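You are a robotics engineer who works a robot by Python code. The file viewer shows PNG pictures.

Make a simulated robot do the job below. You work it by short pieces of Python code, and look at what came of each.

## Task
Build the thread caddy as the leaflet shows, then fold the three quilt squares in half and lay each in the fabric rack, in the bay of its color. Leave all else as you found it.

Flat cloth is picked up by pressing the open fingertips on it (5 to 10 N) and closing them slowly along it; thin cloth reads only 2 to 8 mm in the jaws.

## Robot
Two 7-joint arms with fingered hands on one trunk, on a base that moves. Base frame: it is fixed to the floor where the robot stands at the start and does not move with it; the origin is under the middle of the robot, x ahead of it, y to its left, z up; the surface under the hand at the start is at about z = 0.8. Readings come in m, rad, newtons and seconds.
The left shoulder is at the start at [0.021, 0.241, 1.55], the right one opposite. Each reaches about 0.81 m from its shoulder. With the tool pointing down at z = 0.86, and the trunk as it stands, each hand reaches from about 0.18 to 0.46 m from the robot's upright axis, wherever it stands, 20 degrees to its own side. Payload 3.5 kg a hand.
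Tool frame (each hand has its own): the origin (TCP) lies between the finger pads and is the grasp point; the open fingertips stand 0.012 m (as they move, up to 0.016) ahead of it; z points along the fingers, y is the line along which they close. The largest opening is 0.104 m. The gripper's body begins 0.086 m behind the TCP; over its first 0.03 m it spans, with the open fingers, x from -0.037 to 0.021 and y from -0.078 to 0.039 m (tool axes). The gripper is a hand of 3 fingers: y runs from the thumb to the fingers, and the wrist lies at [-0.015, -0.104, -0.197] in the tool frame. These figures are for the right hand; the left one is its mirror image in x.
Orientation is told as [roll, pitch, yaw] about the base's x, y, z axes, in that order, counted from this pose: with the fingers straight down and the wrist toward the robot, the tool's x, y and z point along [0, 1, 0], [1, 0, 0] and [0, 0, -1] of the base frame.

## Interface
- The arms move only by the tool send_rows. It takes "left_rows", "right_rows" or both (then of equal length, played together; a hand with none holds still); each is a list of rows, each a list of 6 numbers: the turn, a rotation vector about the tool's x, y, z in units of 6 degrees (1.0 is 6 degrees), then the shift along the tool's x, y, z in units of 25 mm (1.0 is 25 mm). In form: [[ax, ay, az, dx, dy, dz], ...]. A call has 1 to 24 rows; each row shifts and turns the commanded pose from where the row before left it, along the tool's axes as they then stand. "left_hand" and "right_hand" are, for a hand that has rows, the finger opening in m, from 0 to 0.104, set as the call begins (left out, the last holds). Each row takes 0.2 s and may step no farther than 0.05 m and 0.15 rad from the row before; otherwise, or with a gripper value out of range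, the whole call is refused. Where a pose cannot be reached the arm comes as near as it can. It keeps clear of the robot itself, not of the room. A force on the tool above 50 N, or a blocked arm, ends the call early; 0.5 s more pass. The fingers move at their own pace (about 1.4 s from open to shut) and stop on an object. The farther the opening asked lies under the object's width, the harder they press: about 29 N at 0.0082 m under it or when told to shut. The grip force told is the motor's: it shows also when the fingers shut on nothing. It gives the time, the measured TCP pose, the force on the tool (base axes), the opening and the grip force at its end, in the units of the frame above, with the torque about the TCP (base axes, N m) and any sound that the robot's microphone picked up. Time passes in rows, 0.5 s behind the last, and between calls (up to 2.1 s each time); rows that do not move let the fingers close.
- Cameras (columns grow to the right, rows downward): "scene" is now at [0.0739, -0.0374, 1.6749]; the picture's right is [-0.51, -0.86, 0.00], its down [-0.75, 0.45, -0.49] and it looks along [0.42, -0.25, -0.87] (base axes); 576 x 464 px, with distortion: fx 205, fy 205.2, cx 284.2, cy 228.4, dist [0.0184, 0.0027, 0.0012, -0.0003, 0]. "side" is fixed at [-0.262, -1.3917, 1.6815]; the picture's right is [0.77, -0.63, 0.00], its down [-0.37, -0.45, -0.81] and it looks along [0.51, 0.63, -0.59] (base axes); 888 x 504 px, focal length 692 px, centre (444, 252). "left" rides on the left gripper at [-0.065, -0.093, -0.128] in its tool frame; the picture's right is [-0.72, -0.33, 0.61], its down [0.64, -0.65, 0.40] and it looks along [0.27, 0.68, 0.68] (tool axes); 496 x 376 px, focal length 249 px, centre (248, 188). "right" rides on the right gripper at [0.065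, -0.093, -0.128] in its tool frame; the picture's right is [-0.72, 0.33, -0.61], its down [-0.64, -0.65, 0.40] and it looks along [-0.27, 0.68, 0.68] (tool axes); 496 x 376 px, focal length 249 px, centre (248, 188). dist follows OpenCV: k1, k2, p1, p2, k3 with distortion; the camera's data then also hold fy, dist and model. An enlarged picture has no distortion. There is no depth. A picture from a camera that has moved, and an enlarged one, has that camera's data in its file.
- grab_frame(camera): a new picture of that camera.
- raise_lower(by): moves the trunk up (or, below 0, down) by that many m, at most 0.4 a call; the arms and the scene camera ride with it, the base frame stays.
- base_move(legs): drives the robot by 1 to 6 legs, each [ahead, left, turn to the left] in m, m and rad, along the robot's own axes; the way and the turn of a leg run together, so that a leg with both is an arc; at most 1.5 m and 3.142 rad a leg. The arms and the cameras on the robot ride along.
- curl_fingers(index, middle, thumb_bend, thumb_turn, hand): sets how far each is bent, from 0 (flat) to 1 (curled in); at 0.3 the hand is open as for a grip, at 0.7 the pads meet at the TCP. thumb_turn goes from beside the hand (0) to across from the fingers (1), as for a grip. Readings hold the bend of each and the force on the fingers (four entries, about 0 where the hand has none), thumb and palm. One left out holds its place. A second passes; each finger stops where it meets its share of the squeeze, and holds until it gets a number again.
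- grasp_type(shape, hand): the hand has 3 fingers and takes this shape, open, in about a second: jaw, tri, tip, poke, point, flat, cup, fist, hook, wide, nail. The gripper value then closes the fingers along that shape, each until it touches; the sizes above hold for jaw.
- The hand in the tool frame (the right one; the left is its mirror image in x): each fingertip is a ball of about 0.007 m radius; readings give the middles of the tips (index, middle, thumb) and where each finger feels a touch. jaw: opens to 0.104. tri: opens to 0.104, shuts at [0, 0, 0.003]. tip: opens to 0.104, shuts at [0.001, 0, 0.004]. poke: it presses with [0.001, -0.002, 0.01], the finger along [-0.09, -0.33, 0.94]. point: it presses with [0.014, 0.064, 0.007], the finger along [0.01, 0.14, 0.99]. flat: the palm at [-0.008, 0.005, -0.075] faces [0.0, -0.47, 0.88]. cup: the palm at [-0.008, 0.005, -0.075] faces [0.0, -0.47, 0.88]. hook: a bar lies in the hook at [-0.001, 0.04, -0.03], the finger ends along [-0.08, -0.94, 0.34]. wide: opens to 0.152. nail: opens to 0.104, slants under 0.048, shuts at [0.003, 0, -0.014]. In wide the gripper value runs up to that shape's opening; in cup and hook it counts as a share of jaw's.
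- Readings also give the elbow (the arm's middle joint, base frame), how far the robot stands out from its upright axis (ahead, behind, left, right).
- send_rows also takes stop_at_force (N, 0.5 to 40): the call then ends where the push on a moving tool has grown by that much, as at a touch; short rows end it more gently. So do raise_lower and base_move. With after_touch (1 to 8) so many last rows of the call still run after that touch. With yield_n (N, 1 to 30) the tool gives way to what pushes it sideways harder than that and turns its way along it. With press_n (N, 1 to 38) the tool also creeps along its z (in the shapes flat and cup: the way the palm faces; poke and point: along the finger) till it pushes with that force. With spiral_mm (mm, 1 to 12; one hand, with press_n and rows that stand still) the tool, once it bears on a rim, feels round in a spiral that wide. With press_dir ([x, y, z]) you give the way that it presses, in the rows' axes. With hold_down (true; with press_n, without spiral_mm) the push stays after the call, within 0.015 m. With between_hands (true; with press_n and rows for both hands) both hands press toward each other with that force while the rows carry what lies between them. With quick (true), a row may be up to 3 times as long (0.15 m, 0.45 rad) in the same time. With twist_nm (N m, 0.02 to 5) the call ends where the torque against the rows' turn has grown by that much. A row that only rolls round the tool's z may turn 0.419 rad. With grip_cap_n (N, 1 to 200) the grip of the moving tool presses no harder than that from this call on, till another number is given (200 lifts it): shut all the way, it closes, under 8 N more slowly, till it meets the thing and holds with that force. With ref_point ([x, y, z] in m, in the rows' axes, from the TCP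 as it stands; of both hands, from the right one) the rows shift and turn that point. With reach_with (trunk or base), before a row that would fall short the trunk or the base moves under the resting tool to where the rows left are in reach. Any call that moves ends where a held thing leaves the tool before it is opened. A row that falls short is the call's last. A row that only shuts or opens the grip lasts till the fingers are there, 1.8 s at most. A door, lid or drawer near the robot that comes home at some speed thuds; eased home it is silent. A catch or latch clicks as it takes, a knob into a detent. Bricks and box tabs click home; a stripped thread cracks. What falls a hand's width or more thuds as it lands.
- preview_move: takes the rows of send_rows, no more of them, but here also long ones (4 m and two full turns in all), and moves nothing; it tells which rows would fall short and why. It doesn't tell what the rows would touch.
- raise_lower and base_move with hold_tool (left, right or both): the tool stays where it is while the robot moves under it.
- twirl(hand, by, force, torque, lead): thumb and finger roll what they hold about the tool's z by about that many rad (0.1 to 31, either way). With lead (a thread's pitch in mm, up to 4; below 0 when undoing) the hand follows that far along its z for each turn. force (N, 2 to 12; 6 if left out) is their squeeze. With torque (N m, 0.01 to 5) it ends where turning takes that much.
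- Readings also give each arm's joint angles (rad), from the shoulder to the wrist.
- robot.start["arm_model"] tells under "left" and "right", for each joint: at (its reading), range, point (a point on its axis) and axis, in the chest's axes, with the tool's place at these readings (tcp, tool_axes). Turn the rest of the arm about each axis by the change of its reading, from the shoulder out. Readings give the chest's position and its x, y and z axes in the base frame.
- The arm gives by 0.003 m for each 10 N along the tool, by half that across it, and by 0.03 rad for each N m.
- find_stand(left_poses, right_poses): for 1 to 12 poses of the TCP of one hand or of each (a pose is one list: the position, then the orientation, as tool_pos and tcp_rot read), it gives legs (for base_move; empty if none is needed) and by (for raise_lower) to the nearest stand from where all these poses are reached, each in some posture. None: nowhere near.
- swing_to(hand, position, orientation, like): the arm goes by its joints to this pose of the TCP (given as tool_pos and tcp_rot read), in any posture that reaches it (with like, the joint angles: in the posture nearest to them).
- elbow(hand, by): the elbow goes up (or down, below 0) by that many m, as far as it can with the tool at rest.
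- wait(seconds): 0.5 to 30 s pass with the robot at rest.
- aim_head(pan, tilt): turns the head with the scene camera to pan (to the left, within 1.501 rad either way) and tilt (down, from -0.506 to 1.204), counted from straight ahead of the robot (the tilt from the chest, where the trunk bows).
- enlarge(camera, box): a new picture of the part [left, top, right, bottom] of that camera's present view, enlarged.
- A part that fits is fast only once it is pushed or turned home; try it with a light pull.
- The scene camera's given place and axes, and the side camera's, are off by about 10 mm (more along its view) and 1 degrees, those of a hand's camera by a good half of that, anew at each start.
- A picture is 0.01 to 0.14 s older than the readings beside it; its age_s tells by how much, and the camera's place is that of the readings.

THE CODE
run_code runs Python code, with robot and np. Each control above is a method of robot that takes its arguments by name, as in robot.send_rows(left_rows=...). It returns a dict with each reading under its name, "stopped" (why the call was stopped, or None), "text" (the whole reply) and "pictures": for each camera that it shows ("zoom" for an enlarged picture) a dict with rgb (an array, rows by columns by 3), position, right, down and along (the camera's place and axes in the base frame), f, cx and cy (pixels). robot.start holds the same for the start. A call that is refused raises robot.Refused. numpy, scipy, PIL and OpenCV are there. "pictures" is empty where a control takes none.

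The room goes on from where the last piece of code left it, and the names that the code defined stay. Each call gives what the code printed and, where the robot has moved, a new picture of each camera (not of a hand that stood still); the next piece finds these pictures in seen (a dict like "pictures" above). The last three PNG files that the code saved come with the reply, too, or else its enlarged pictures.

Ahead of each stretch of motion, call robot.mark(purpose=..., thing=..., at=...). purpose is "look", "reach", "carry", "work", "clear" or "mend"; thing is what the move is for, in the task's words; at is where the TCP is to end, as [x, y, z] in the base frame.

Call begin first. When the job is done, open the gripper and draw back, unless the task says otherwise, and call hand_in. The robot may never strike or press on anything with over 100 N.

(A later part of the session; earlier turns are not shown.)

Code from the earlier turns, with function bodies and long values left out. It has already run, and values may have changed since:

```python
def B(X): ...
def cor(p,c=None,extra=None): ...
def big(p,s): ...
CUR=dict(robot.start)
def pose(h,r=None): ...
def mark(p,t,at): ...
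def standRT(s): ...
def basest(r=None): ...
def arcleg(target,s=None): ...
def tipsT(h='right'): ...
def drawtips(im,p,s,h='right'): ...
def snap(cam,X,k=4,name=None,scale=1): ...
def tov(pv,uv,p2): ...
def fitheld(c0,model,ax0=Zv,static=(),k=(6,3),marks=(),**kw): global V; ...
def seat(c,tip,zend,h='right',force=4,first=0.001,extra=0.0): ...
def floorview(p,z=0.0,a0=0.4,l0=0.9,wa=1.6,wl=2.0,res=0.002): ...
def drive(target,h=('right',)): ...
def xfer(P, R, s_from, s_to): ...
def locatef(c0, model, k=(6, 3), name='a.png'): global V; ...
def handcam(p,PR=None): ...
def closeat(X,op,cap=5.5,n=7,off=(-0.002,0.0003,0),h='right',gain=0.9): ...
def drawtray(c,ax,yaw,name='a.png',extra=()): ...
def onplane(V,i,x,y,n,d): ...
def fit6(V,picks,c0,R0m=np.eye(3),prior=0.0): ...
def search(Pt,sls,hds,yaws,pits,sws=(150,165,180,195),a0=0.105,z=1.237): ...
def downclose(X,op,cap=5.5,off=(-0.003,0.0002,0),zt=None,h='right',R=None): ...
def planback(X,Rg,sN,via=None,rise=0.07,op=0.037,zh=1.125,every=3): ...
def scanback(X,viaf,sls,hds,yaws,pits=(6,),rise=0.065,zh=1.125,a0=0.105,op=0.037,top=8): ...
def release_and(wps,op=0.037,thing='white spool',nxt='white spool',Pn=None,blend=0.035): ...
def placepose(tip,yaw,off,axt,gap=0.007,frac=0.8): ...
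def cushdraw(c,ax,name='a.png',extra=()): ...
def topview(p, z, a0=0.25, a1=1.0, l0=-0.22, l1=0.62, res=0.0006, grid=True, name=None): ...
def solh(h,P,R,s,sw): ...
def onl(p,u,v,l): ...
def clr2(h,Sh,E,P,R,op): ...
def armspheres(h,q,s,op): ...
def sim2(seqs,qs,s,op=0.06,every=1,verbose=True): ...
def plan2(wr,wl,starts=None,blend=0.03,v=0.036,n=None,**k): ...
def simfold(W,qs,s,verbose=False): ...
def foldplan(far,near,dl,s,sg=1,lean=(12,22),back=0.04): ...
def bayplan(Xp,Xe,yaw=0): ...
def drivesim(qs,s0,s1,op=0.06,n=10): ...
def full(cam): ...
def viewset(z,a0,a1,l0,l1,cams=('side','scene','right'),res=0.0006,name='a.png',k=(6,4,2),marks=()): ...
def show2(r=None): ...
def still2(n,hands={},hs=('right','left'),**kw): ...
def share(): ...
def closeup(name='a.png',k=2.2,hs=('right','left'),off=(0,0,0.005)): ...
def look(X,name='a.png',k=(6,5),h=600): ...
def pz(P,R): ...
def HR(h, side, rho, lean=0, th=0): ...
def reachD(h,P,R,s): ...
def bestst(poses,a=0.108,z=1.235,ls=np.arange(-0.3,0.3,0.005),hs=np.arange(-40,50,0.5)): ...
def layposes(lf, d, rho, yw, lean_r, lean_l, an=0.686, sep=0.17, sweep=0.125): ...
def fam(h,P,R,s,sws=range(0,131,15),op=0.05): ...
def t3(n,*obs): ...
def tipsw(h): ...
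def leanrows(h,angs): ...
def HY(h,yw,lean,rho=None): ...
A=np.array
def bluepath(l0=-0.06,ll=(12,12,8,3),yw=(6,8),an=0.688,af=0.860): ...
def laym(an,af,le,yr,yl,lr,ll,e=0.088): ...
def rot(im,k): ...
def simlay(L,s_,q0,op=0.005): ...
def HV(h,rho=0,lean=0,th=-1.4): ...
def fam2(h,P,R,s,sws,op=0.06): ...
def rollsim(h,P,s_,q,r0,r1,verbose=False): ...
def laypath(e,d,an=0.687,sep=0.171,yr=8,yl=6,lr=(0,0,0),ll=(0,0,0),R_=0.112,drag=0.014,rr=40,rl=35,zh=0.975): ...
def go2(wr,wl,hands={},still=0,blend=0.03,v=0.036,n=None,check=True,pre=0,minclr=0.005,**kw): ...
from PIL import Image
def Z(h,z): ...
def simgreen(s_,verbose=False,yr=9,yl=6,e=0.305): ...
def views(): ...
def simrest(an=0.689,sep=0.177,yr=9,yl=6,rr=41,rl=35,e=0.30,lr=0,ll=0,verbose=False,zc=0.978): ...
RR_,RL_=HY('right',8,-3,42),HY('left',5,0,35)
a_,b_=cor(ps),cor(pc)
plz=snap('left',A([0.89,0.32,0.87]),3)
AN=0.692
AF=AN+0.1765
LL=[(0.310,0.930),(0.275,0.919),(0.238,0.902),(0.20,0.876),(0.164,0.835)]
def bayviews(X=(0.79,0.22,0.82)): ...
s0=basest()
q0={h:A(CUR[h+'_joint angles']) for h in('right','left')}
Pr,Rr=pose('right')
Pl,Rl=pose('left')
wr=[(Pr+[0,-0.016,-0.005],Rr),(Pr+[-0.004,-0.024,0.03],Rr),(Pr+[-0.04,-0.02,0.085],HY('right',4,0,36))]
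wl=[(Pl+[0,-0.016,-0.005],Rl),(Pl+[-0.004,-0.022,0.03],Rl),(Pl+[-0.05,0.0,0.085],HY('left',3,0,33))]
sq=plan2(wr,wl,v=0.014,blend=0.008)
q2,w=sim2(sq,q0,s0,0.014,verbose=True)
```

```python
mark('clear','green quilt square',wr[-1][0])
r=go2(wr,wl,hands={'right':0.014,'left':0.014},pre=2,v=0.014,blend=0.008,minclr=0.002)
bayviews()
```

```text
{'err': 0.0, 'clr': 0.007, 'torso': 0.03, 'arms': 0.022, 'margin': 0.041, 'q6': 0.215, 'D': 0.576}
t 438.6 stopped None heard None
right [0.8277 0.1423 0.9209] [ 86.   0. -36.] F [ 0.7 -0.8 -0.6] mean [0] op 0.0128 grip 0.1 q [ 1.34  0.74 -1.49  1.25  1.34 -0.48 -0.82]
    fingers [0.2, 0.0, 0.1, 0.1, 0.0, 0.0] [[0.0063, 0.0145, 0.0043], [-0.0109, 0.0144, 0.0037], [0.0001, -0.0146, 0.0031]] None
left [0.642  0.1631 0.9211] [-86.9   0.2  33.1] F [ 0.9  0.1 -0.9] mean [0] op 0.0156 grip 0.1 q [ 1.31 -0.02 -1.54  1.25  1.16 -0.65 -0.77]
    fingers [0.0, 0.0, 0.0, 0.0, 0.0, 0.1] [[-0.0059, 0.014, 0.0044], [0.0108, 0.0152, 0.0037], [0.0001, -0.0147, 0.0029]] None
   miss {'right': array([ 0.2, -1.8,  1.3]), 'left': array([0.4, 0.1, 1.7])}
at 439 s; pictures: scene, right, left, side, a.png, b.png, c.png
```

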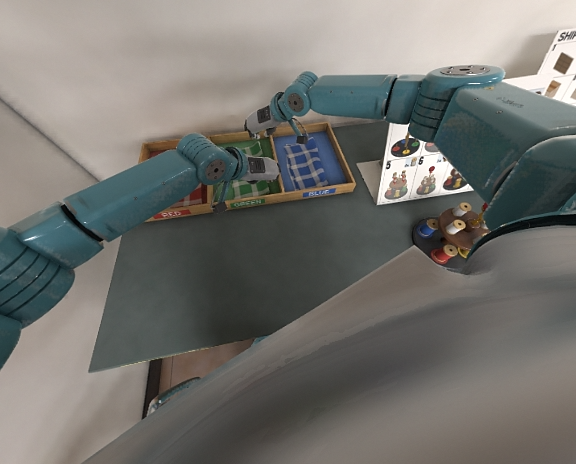

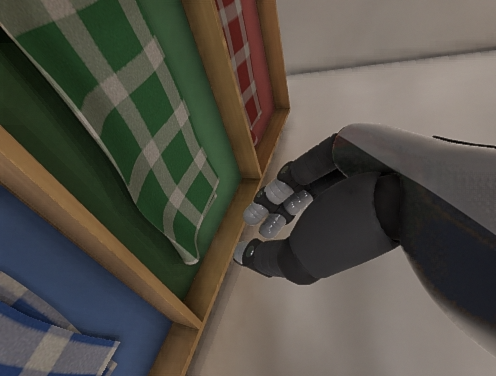

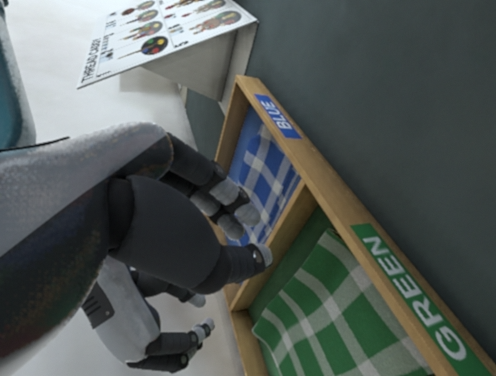

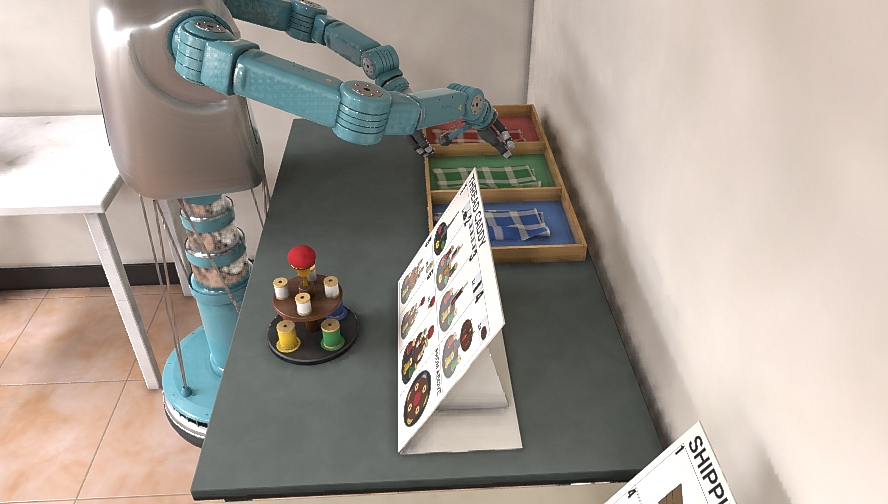

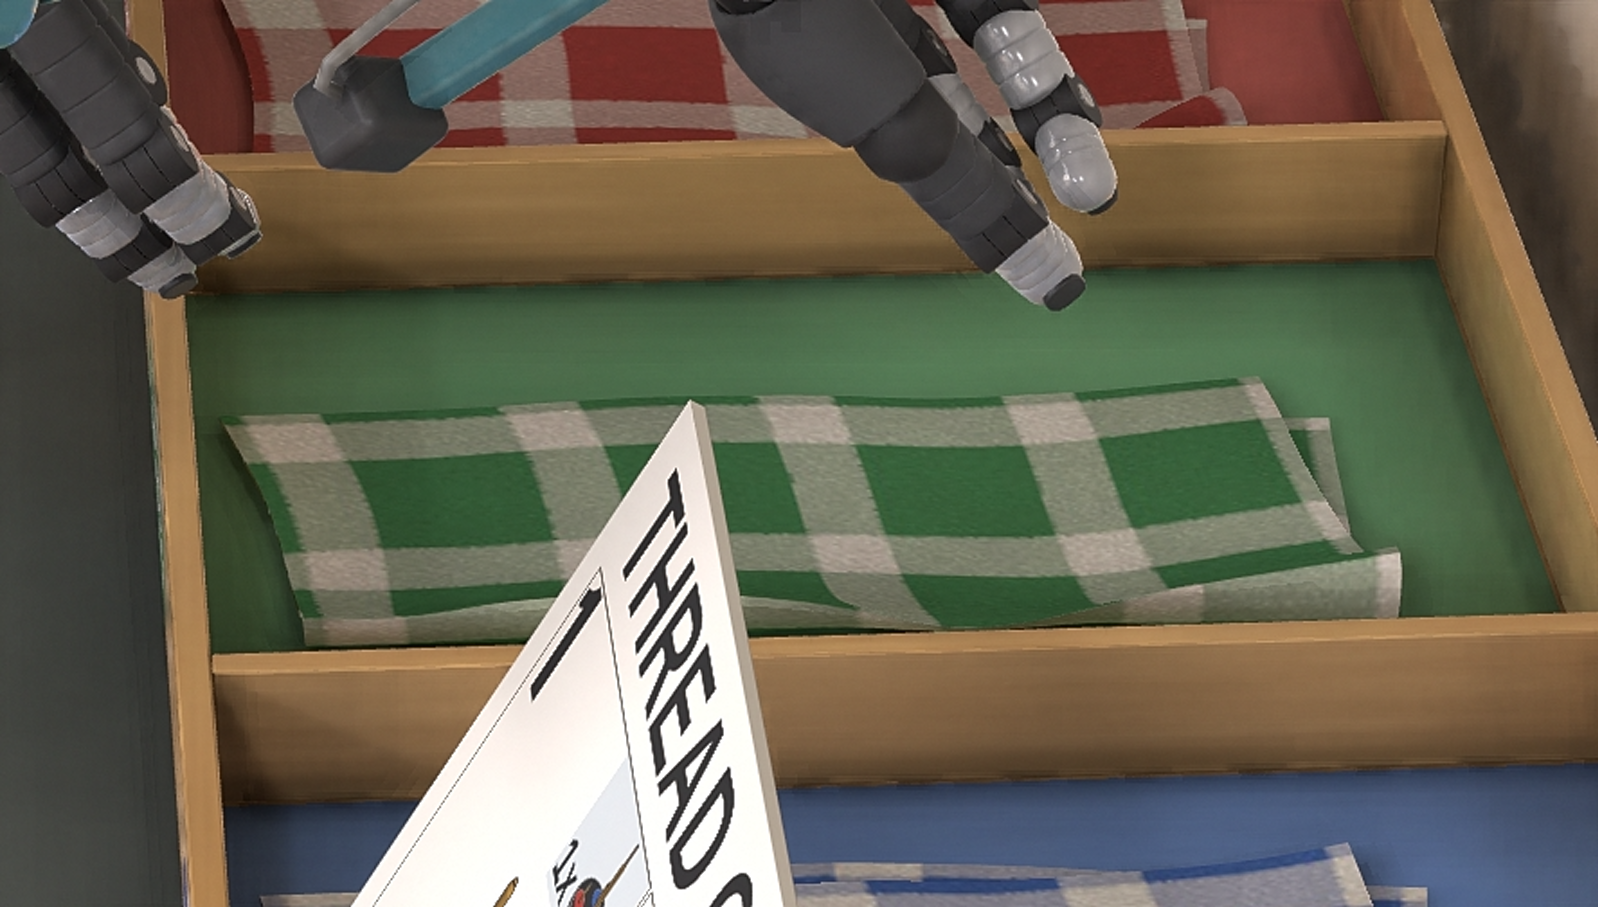

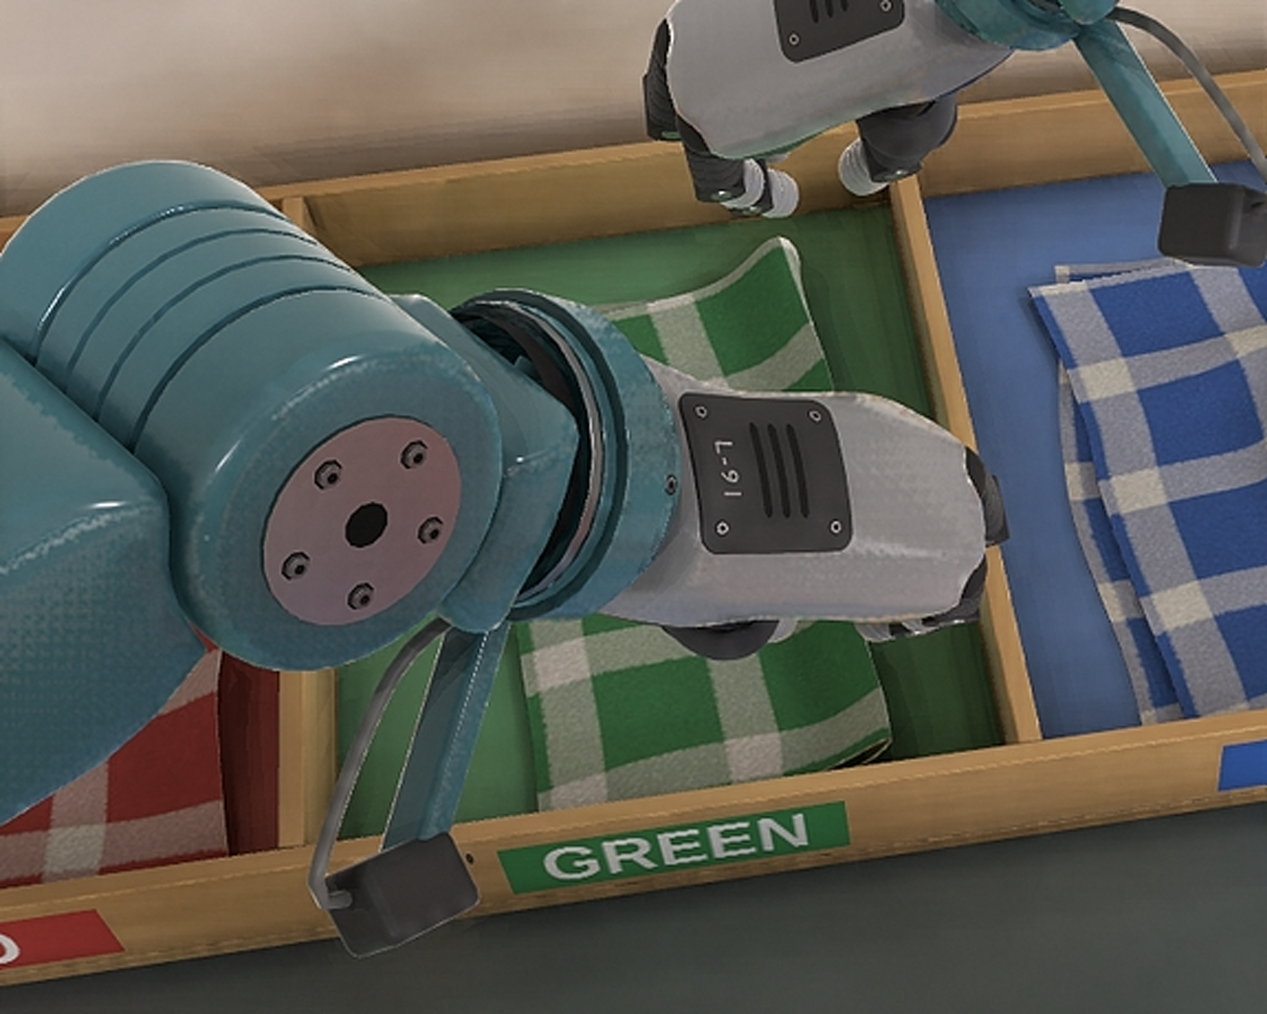

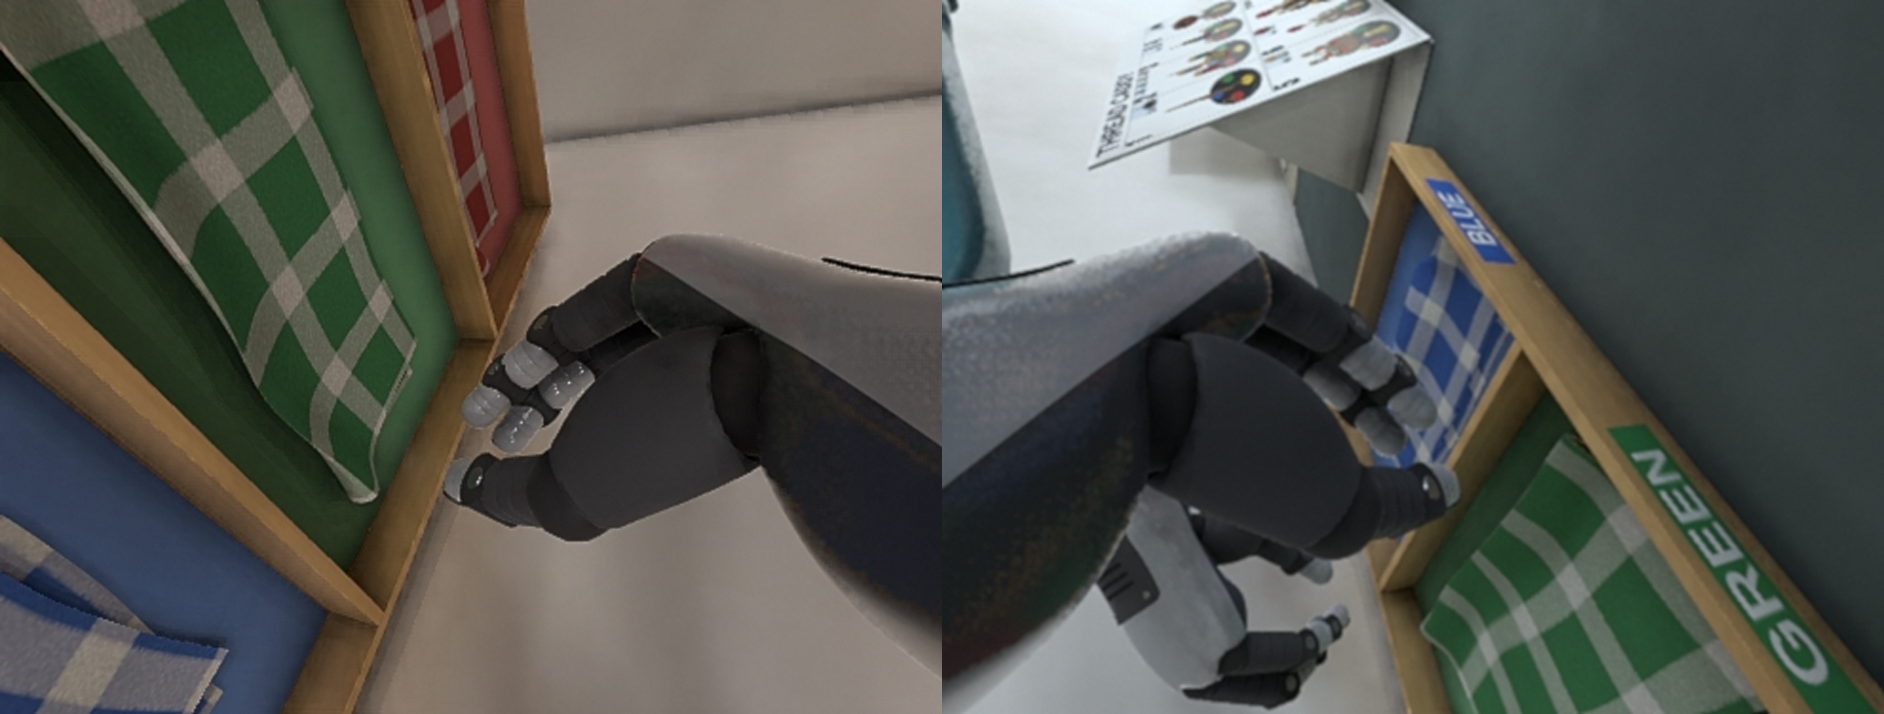

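```python
ps=snap('side',A([0.79,0.22,0.82]),6);pc=snap('scene',A([0.79,0.22,0.82]),4.5);a_,b_=cor(ps),cor(pc)
t3('green fold far crest',(a_,1.8,1398,551),(b_,2.2,781,238))
prz=snap('right',A([0.88,0.22,0.815]),2.5);Image.fromarray(big(prz,2.4)).save('a.png')
viewset(0.811,0.62,0.98,-0.15,0.60,cams=('side','scene','right','left'),res=0.00075,name='b.png',k=(4,3,2,2))
psb=snap('side',A([0.80,-0.01,0.82]),5.5);Image.fromarray(big(psb,1.8)).save('c.png')
```

```text
green fold far crest [0.9148 0.1544 0.8291] [0.0009 0.0009]
at 439 s; pictures: a.png, b.png, c.png
```

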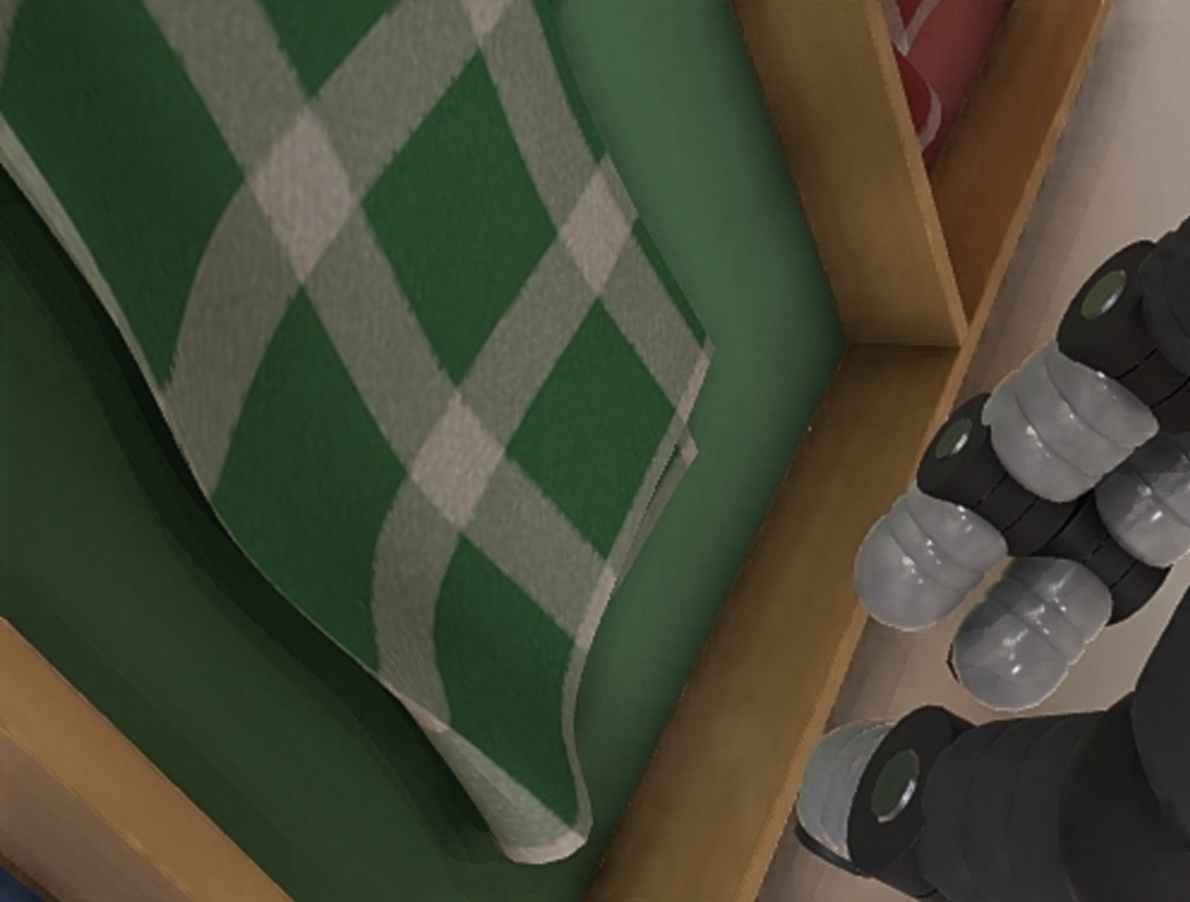

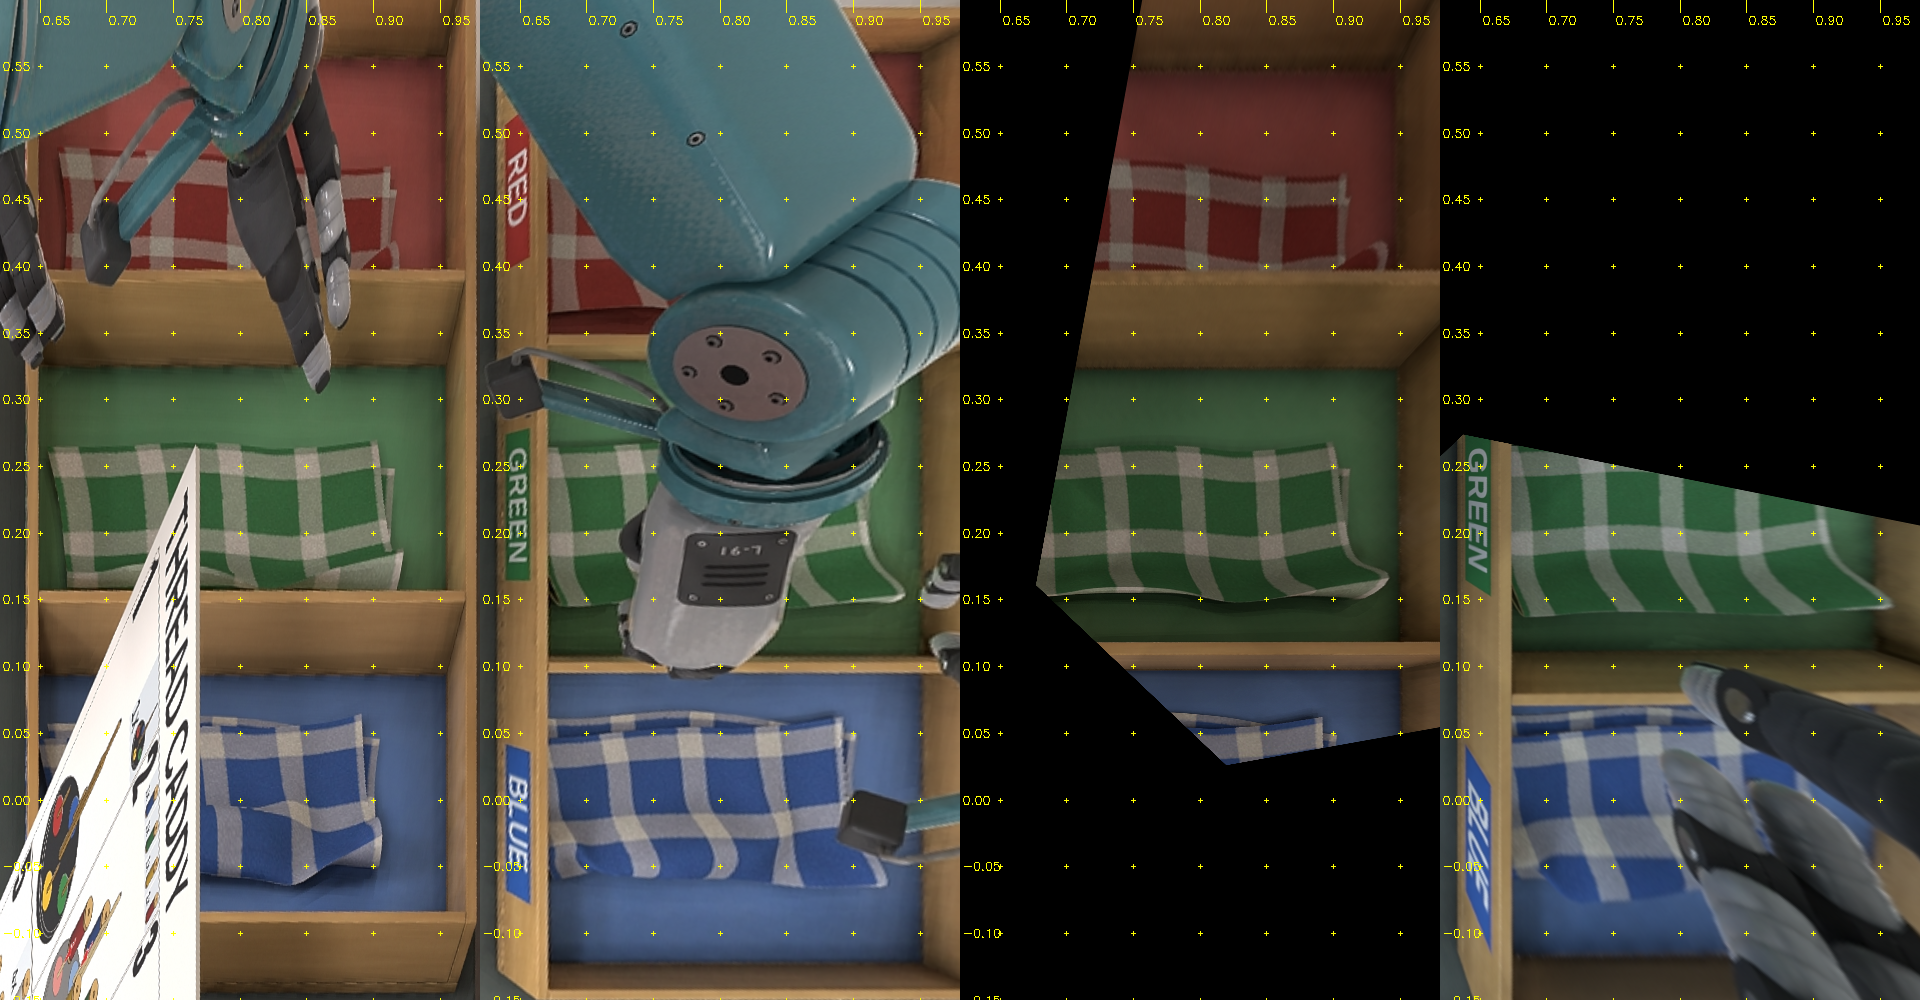

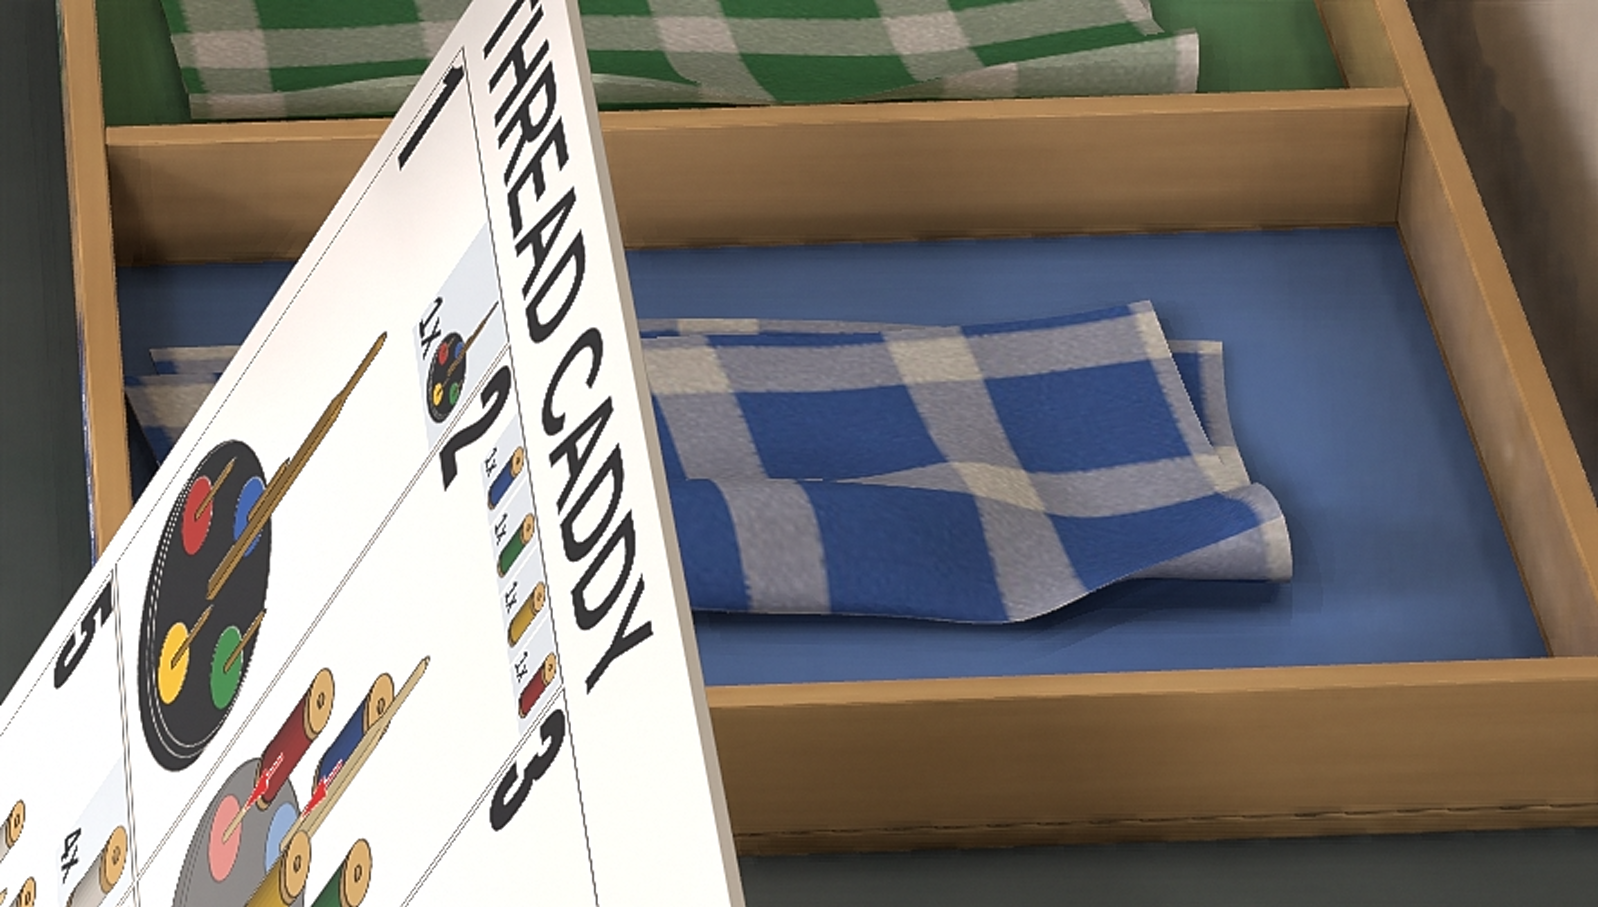

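```python
pcb=snap('scene',A([0.79,-0.01,0.82]),7);Image.fromarray(big(pcb,2.4)).save('a.png')
plb=snap('left',A([0.76,-0.02,0.82]),3.2);Image.fromarray(big(plb,2.4)).save('b.png')
```

```text
at 439 s; pictures: a.png, b.png
```

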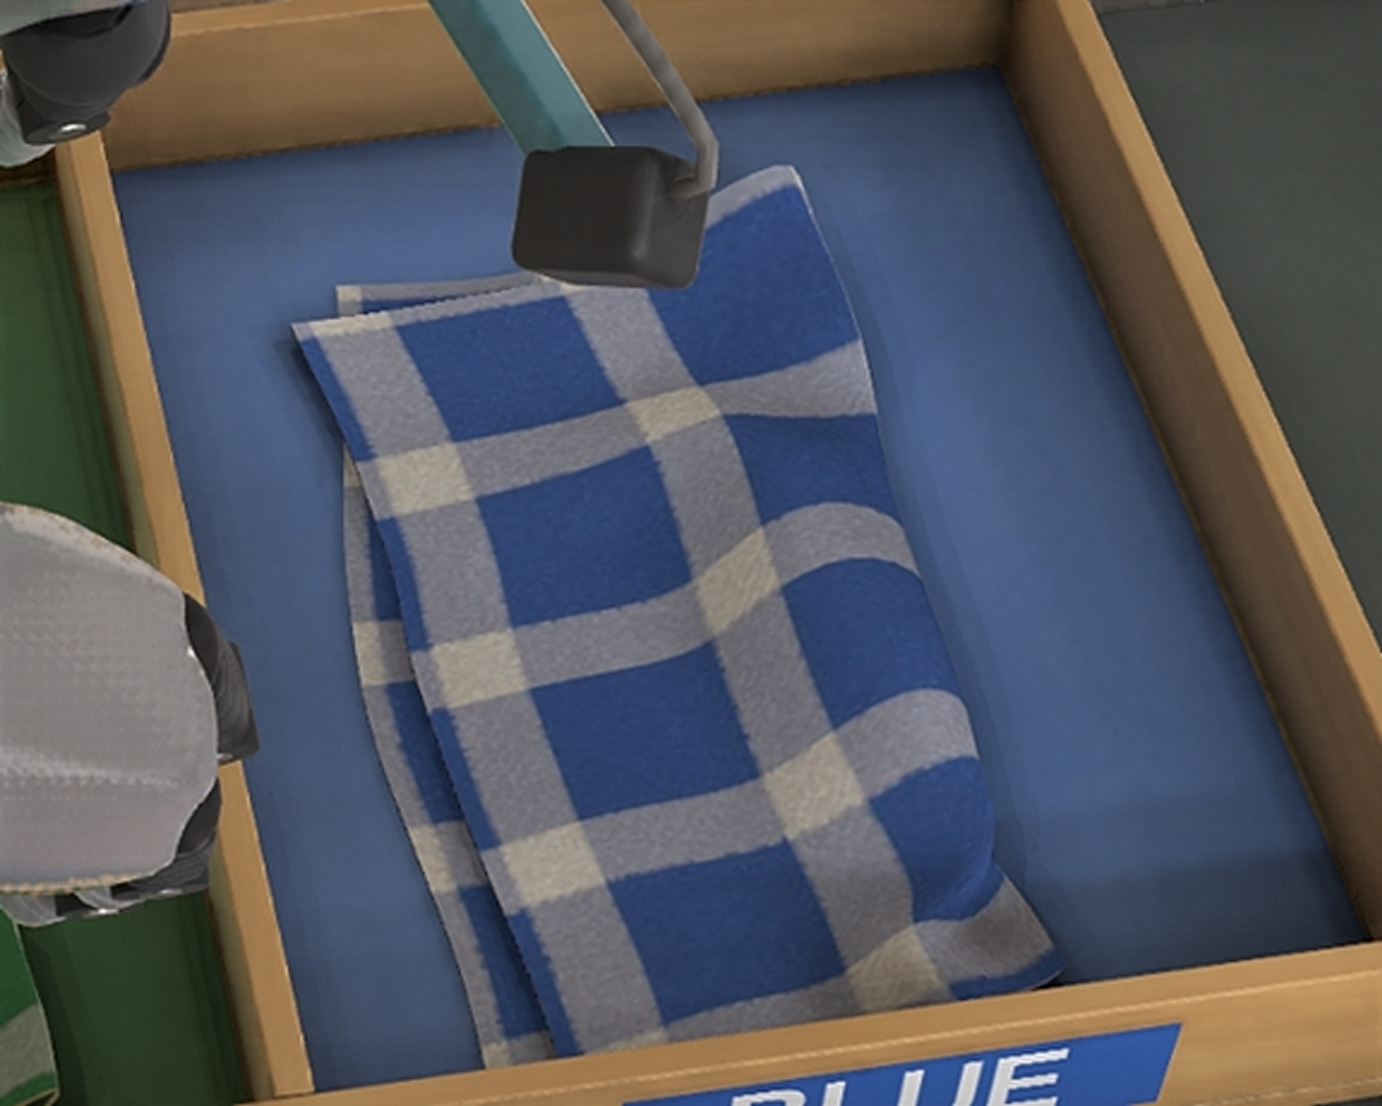

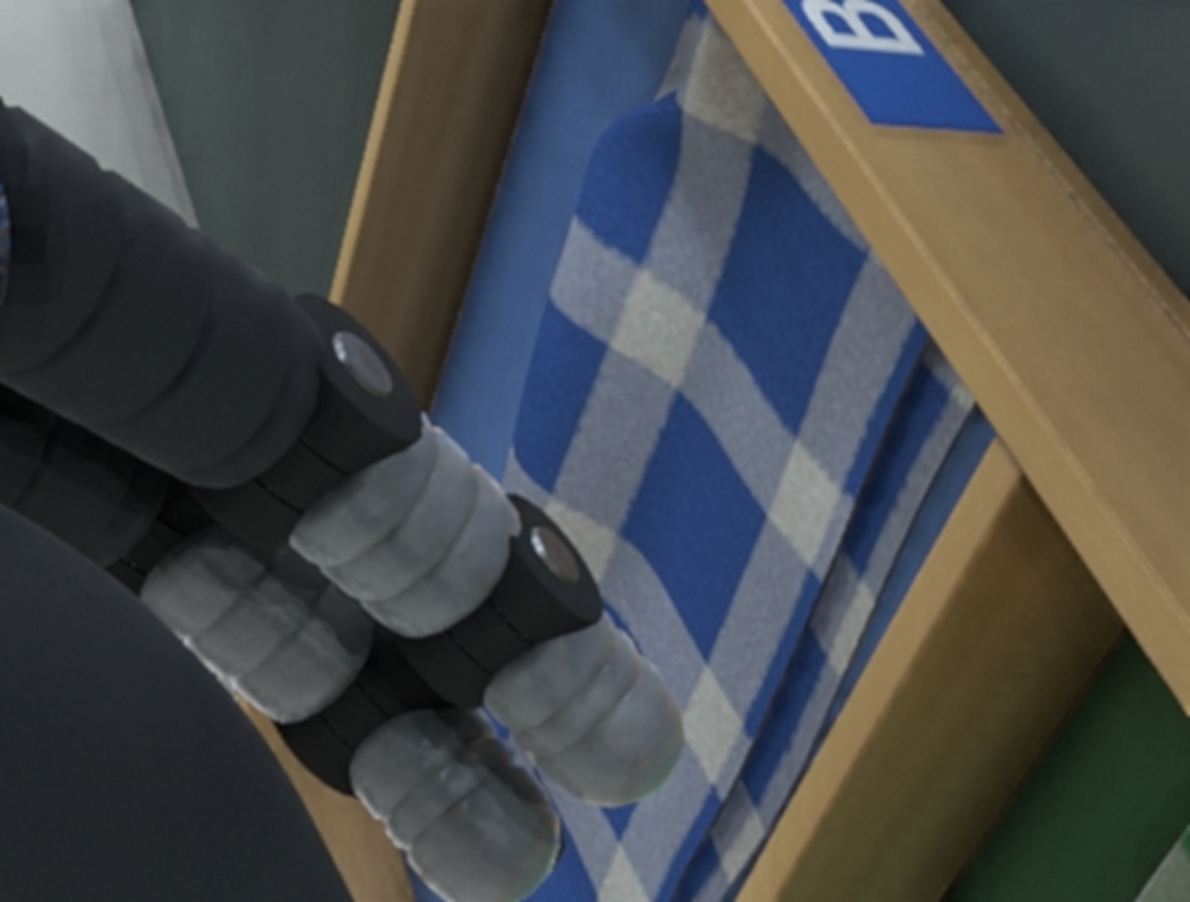

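```python
for u,v in[(765,530),(790,511),(815,503),(840,502),(865,506),(890,517)]:
    t3('hump %d'%u,(cor(psb),1.8,800,481),(cor(pcb),2.4,u,v))
t3('far fold corner',(cor(psb),1.8,1262,485),(cor(pcb),2.4,790,166))
t3('top corner',(cor(psb),1.8,1150,300),(cor(pcb),2.4,290,325));t3('bottom corner',(cor(psb),1.8,1222,341),(cor(pcb),2.4,337,285))
for u,v in[(850,722),(880,699),(910,689),(940,692)]:
    t3('hump2 %d'%u,(cor(plb),2.4,551,297),(cor(pcb),2.4,u,v))
```

```text
hump 765 [ 0.7962 -0.0248  0.8226] [0.0013 0.0013]
hump 790 [ 0.7958 -0.03    0.8267] [0.0007 0.0007]
hump 815 [ 0.7948 -0.0347  0.8295] [0.0011 0.0011]
hump 840 [ 0.7934 -0.0391  0.8316] [0.0022 0.0022]
hump 865 [ 0.7917 -0.0433  0.8332] [0.0038 0.0038]
hump 890 [ 0.7896 -0.0472  0.8341] [0.006 0.006]
far fold corner [ 0.8937 -0.0526  0.8363] [0.0015 0.0015]
top corner [0.8902 0.0625 0.8117] [0.0005 0.0005]
bottom corner [0.9051 0.0488 0.8087] [0.0004 0.0004]
hump2 850 [ 0.7226 -0.023   0.8387] [0.0006 0.0006]
hump2 880 [ 0.7309 -0.0324  0.8338] [0.0004 0.0004]
hump2 910 [ 0.7375 -0.0411  0.8288] [0.0002 0.0002]
hump2 940 [ 0.7425 -0.0492  0.8235] [0.0012 0.0012]
at 439 s; pictures: none, as the robot has not moved
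```

```python
s0=basest();q0={h:A(CUR[h+'_joint angles']) for h in('right','left')}
wr=[(A([0.74,0.12,0.955]),HY('right',0,0,30)),(A([0.57,0.07,0.975]),HY('right',0,0,18))]
wl=[(A([0.57,0.21,0.955]),HY('left',0,0,28)),(A([0.44,0.32,0.975]),HY('left',0,0,16))]
sq=plan2(wr,wl);q2,w=sim2(sq,q0,s0,0.1,verbose=True);print(w)
```

```text
r [0.813 0.139 0.927] [ 87.   0. -35.] [ 1.3  0.8 -1.5  1.3  1.3 -0.5 -0.8] sw89 e0.000 0.078 r1 tor0.20 | l [0.63  0.171 0.927] [-87.   0.  32.] [ 1.3  0.  -1.5  1.3  1.2 -0.7 -0.7] sw76 e0.000 0.074 rf tor0.10 | arms 0.041
r [0.786 0.132 0.937] [ 88.   0. -33.] [ 1.4  0.9 -1.5  1.5  1.3 -0.5 -0.7] sw89 e0.000 0.090 r1 tor0.20 | l [0.608 0.185 0.937] [-88.   0.  31.] [ 1.3  0.1 -1.5  1.5  1.2 -0.7 -0.7] sw77 e0.000 0.090 rf tor0.12 | arms 0.059
r [0.756 0.124 0.949] [ 89.   0. -31.] [ 1.4  0.9 -1.5  1.6  1.3 -0.6 -0.7] sw90 e0.000 0.103 r1 tor0.21 | l [0.583 0.201 0.949] [-89.   0.  29.] [ 1.4  0.2 -1.5  1.6  1.2 -0.8 -0.7] sw77 e0.000 0.111 rf tor0.13 | arms 0.081
r [0.726 0.116 0.957] [ 90.   0. -29.] [ 1.4  1.  -1.5  1.7  1.3 -0.6 -0.6] sw90 e0.000 0.113 r1 tor0.22 | l [0.559 0.219 0.957] [-90.   0.  27.] [ 1.4  0.3 -1.5  1.7  1.2 -0.8 -0.6] sw78 e0.000 0.130 rf tor0.14 | arms 0.098
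r [0.695 0.107 0.96 ] [ 90.   0. -27.] [ 1.4  1.1 -1.5  1.9  1.3 -0.7 -0.5] sw90 e0.000 0.115 rf tor0.22 | l [0.535 0.239 0.96 ] [-90.   0.  25.] [ 1.4  0.4 -1.5  1.8  1.3 -0.8 -0.6] sw79 e0.000 0.146 rf tor0.15 | arms 0.098
r [0.664 0.098 0.964] [ 90.   0. -25.] [ 1.4  1.2 -1.5  2.   1.3 -0.7 -0.5] sw91 e0.000 0.111 rf tor0.22 | l [0.511 0.26  0.964] [-90.   0.  23.] [ 1.4  0.5 -1.5  1.9  1.3 -0.9 -0.6] sw79 e0.000 0.164 rf tor0.15 | arms 0.102
r [0.632 0.088 0.968] [ 90.   0. -22.] [ 1.4  1.2 -1.5  2.1  1.3 -0.7 -0.4] sw91 e0.000 0.115 rf tor0.23 | l [0.488 0.28  0.968] [-90.   0.  20.] [ 1.4  0.5 -1.5  2.   1.4 -0.9 -0.6] sw80 e0.000 0.173 wall2 tor0.14 | arms 0.108
r [0.601 0.079 0.971] [ 90.   0. -20.] [ 1.4  1.3 -1.5  2.2  1.3 -0.7 -0.4] sw92 e0.000 0.126 rf tor0.22 | l [0.464 0.3   0.971] [-90.  -0.  18.] [ 1.4  0.6 -1.5  2.1  1.4 -0.9 -0.6] sw81 e0.000 0.154 wall2 tor0.14 | arms 0.116
r [0.579 0.073 0.974] [ 90.   0. -19.] [ 1.4  1.3 -1.5  2.3  1.3 -0.7 -0.3] sw93 e0.000 0.135 rf tor0.20 | l [0.447 0.314 0.974] [-90.   0.  17.] [ 1.4  0.7 -1.5  2.1  1.5 -0.9 -0.6] sw82 e0.000 0.143 wall2 tor0.14 | arms 0.125
r [0.57  0.07  0.975] [ 90.   0. -18.] [ 1.4  1.4 -1.5  2.3  1.3 -0.7 -0.3] sw93 e0.000 0.140 rf tor0.20 | l [0.44  0.32  0.975] [-90.   0.  16.] [ 1.4  0.7 -1.5  2.1  1.5 -0.9 -0.7] sw82 e0.000 0.138 wall2 tor0.14 | arms 0.130
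{'err': 0.0, 'clr': 0.074, 'torso': 0.105, 'arms': 0.041, 'margin': 0.212, 'q6': 0.503, 'D': 0.493}
at 439 s; pictures: none, as the robot has not moved
```

```python
mark('clear','fabric rack',wr[-1][0])
r=go2(wr,wl,hands={'right':0.1,'left':0.1})
viewset(0.811,0.62,0.98,-0.15,0.60,cams=('side','scene'),res=0.00065,name='a.png',k=(4,3))
p=snap('side',A([0.413,-0.323,0.89]),3.2);Image.fromarray(big(p,1.8)).save('b.png')
p=snap('scene',A([0.64,-0.398,0.933]),3.0);Image.fromarray(big(p,2.6)).save('c.png')
```

```text
{'err': 0.0, 'clr': 0.074, 'torso': 0.105, 'arms': 0.041, 'margin': 0.212, 'q6': 0.503, 'D': 0.493}
t 441.0 stopped None heard None
right [0.5706 0.0689 0.9765] [ 90.1   0.1 -18.2] F [-0.9  0.1  0.6] mean [0] op 0.0975 grip 0.1 q [ 1.33  1.38 -1.46  2.31  1.27 -0.74 -0.35]
    fingers [0.1, 0.0, 0.0, 0.0, 0.0, 0.0] [[0.0064, 0.0527, 0.0045], [-0.0105, 0.0555, 0.0038], [-0.0004, -0.0581, 0.0011]] None
left [0.4411 0.3206 0.973 ] [-90.4  -0.1  15.8] F [-0.8 -0.4  0.1] mean [0] op 0.0969 grip 0.2 q [ 1.38  0.72 -1.47  2.13  1.47 -0.92 -0.66]
    fingers [0.1, 0.0, 0.0, 0.0, 0.0, 0.0] [[-0.0059, 0.0546, 0.0037], [0.0108, 0.0576, 0.0036], [0.0007, -0.0568, 0.0022]] None
   miss {'right': array([ 0.6, -1.1,  1.5]), 'left': array([ 1.1,  0.6, -2. ])}
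at 441 s; pictures: scene, right, left, side, a.png, b.png, c.png
```

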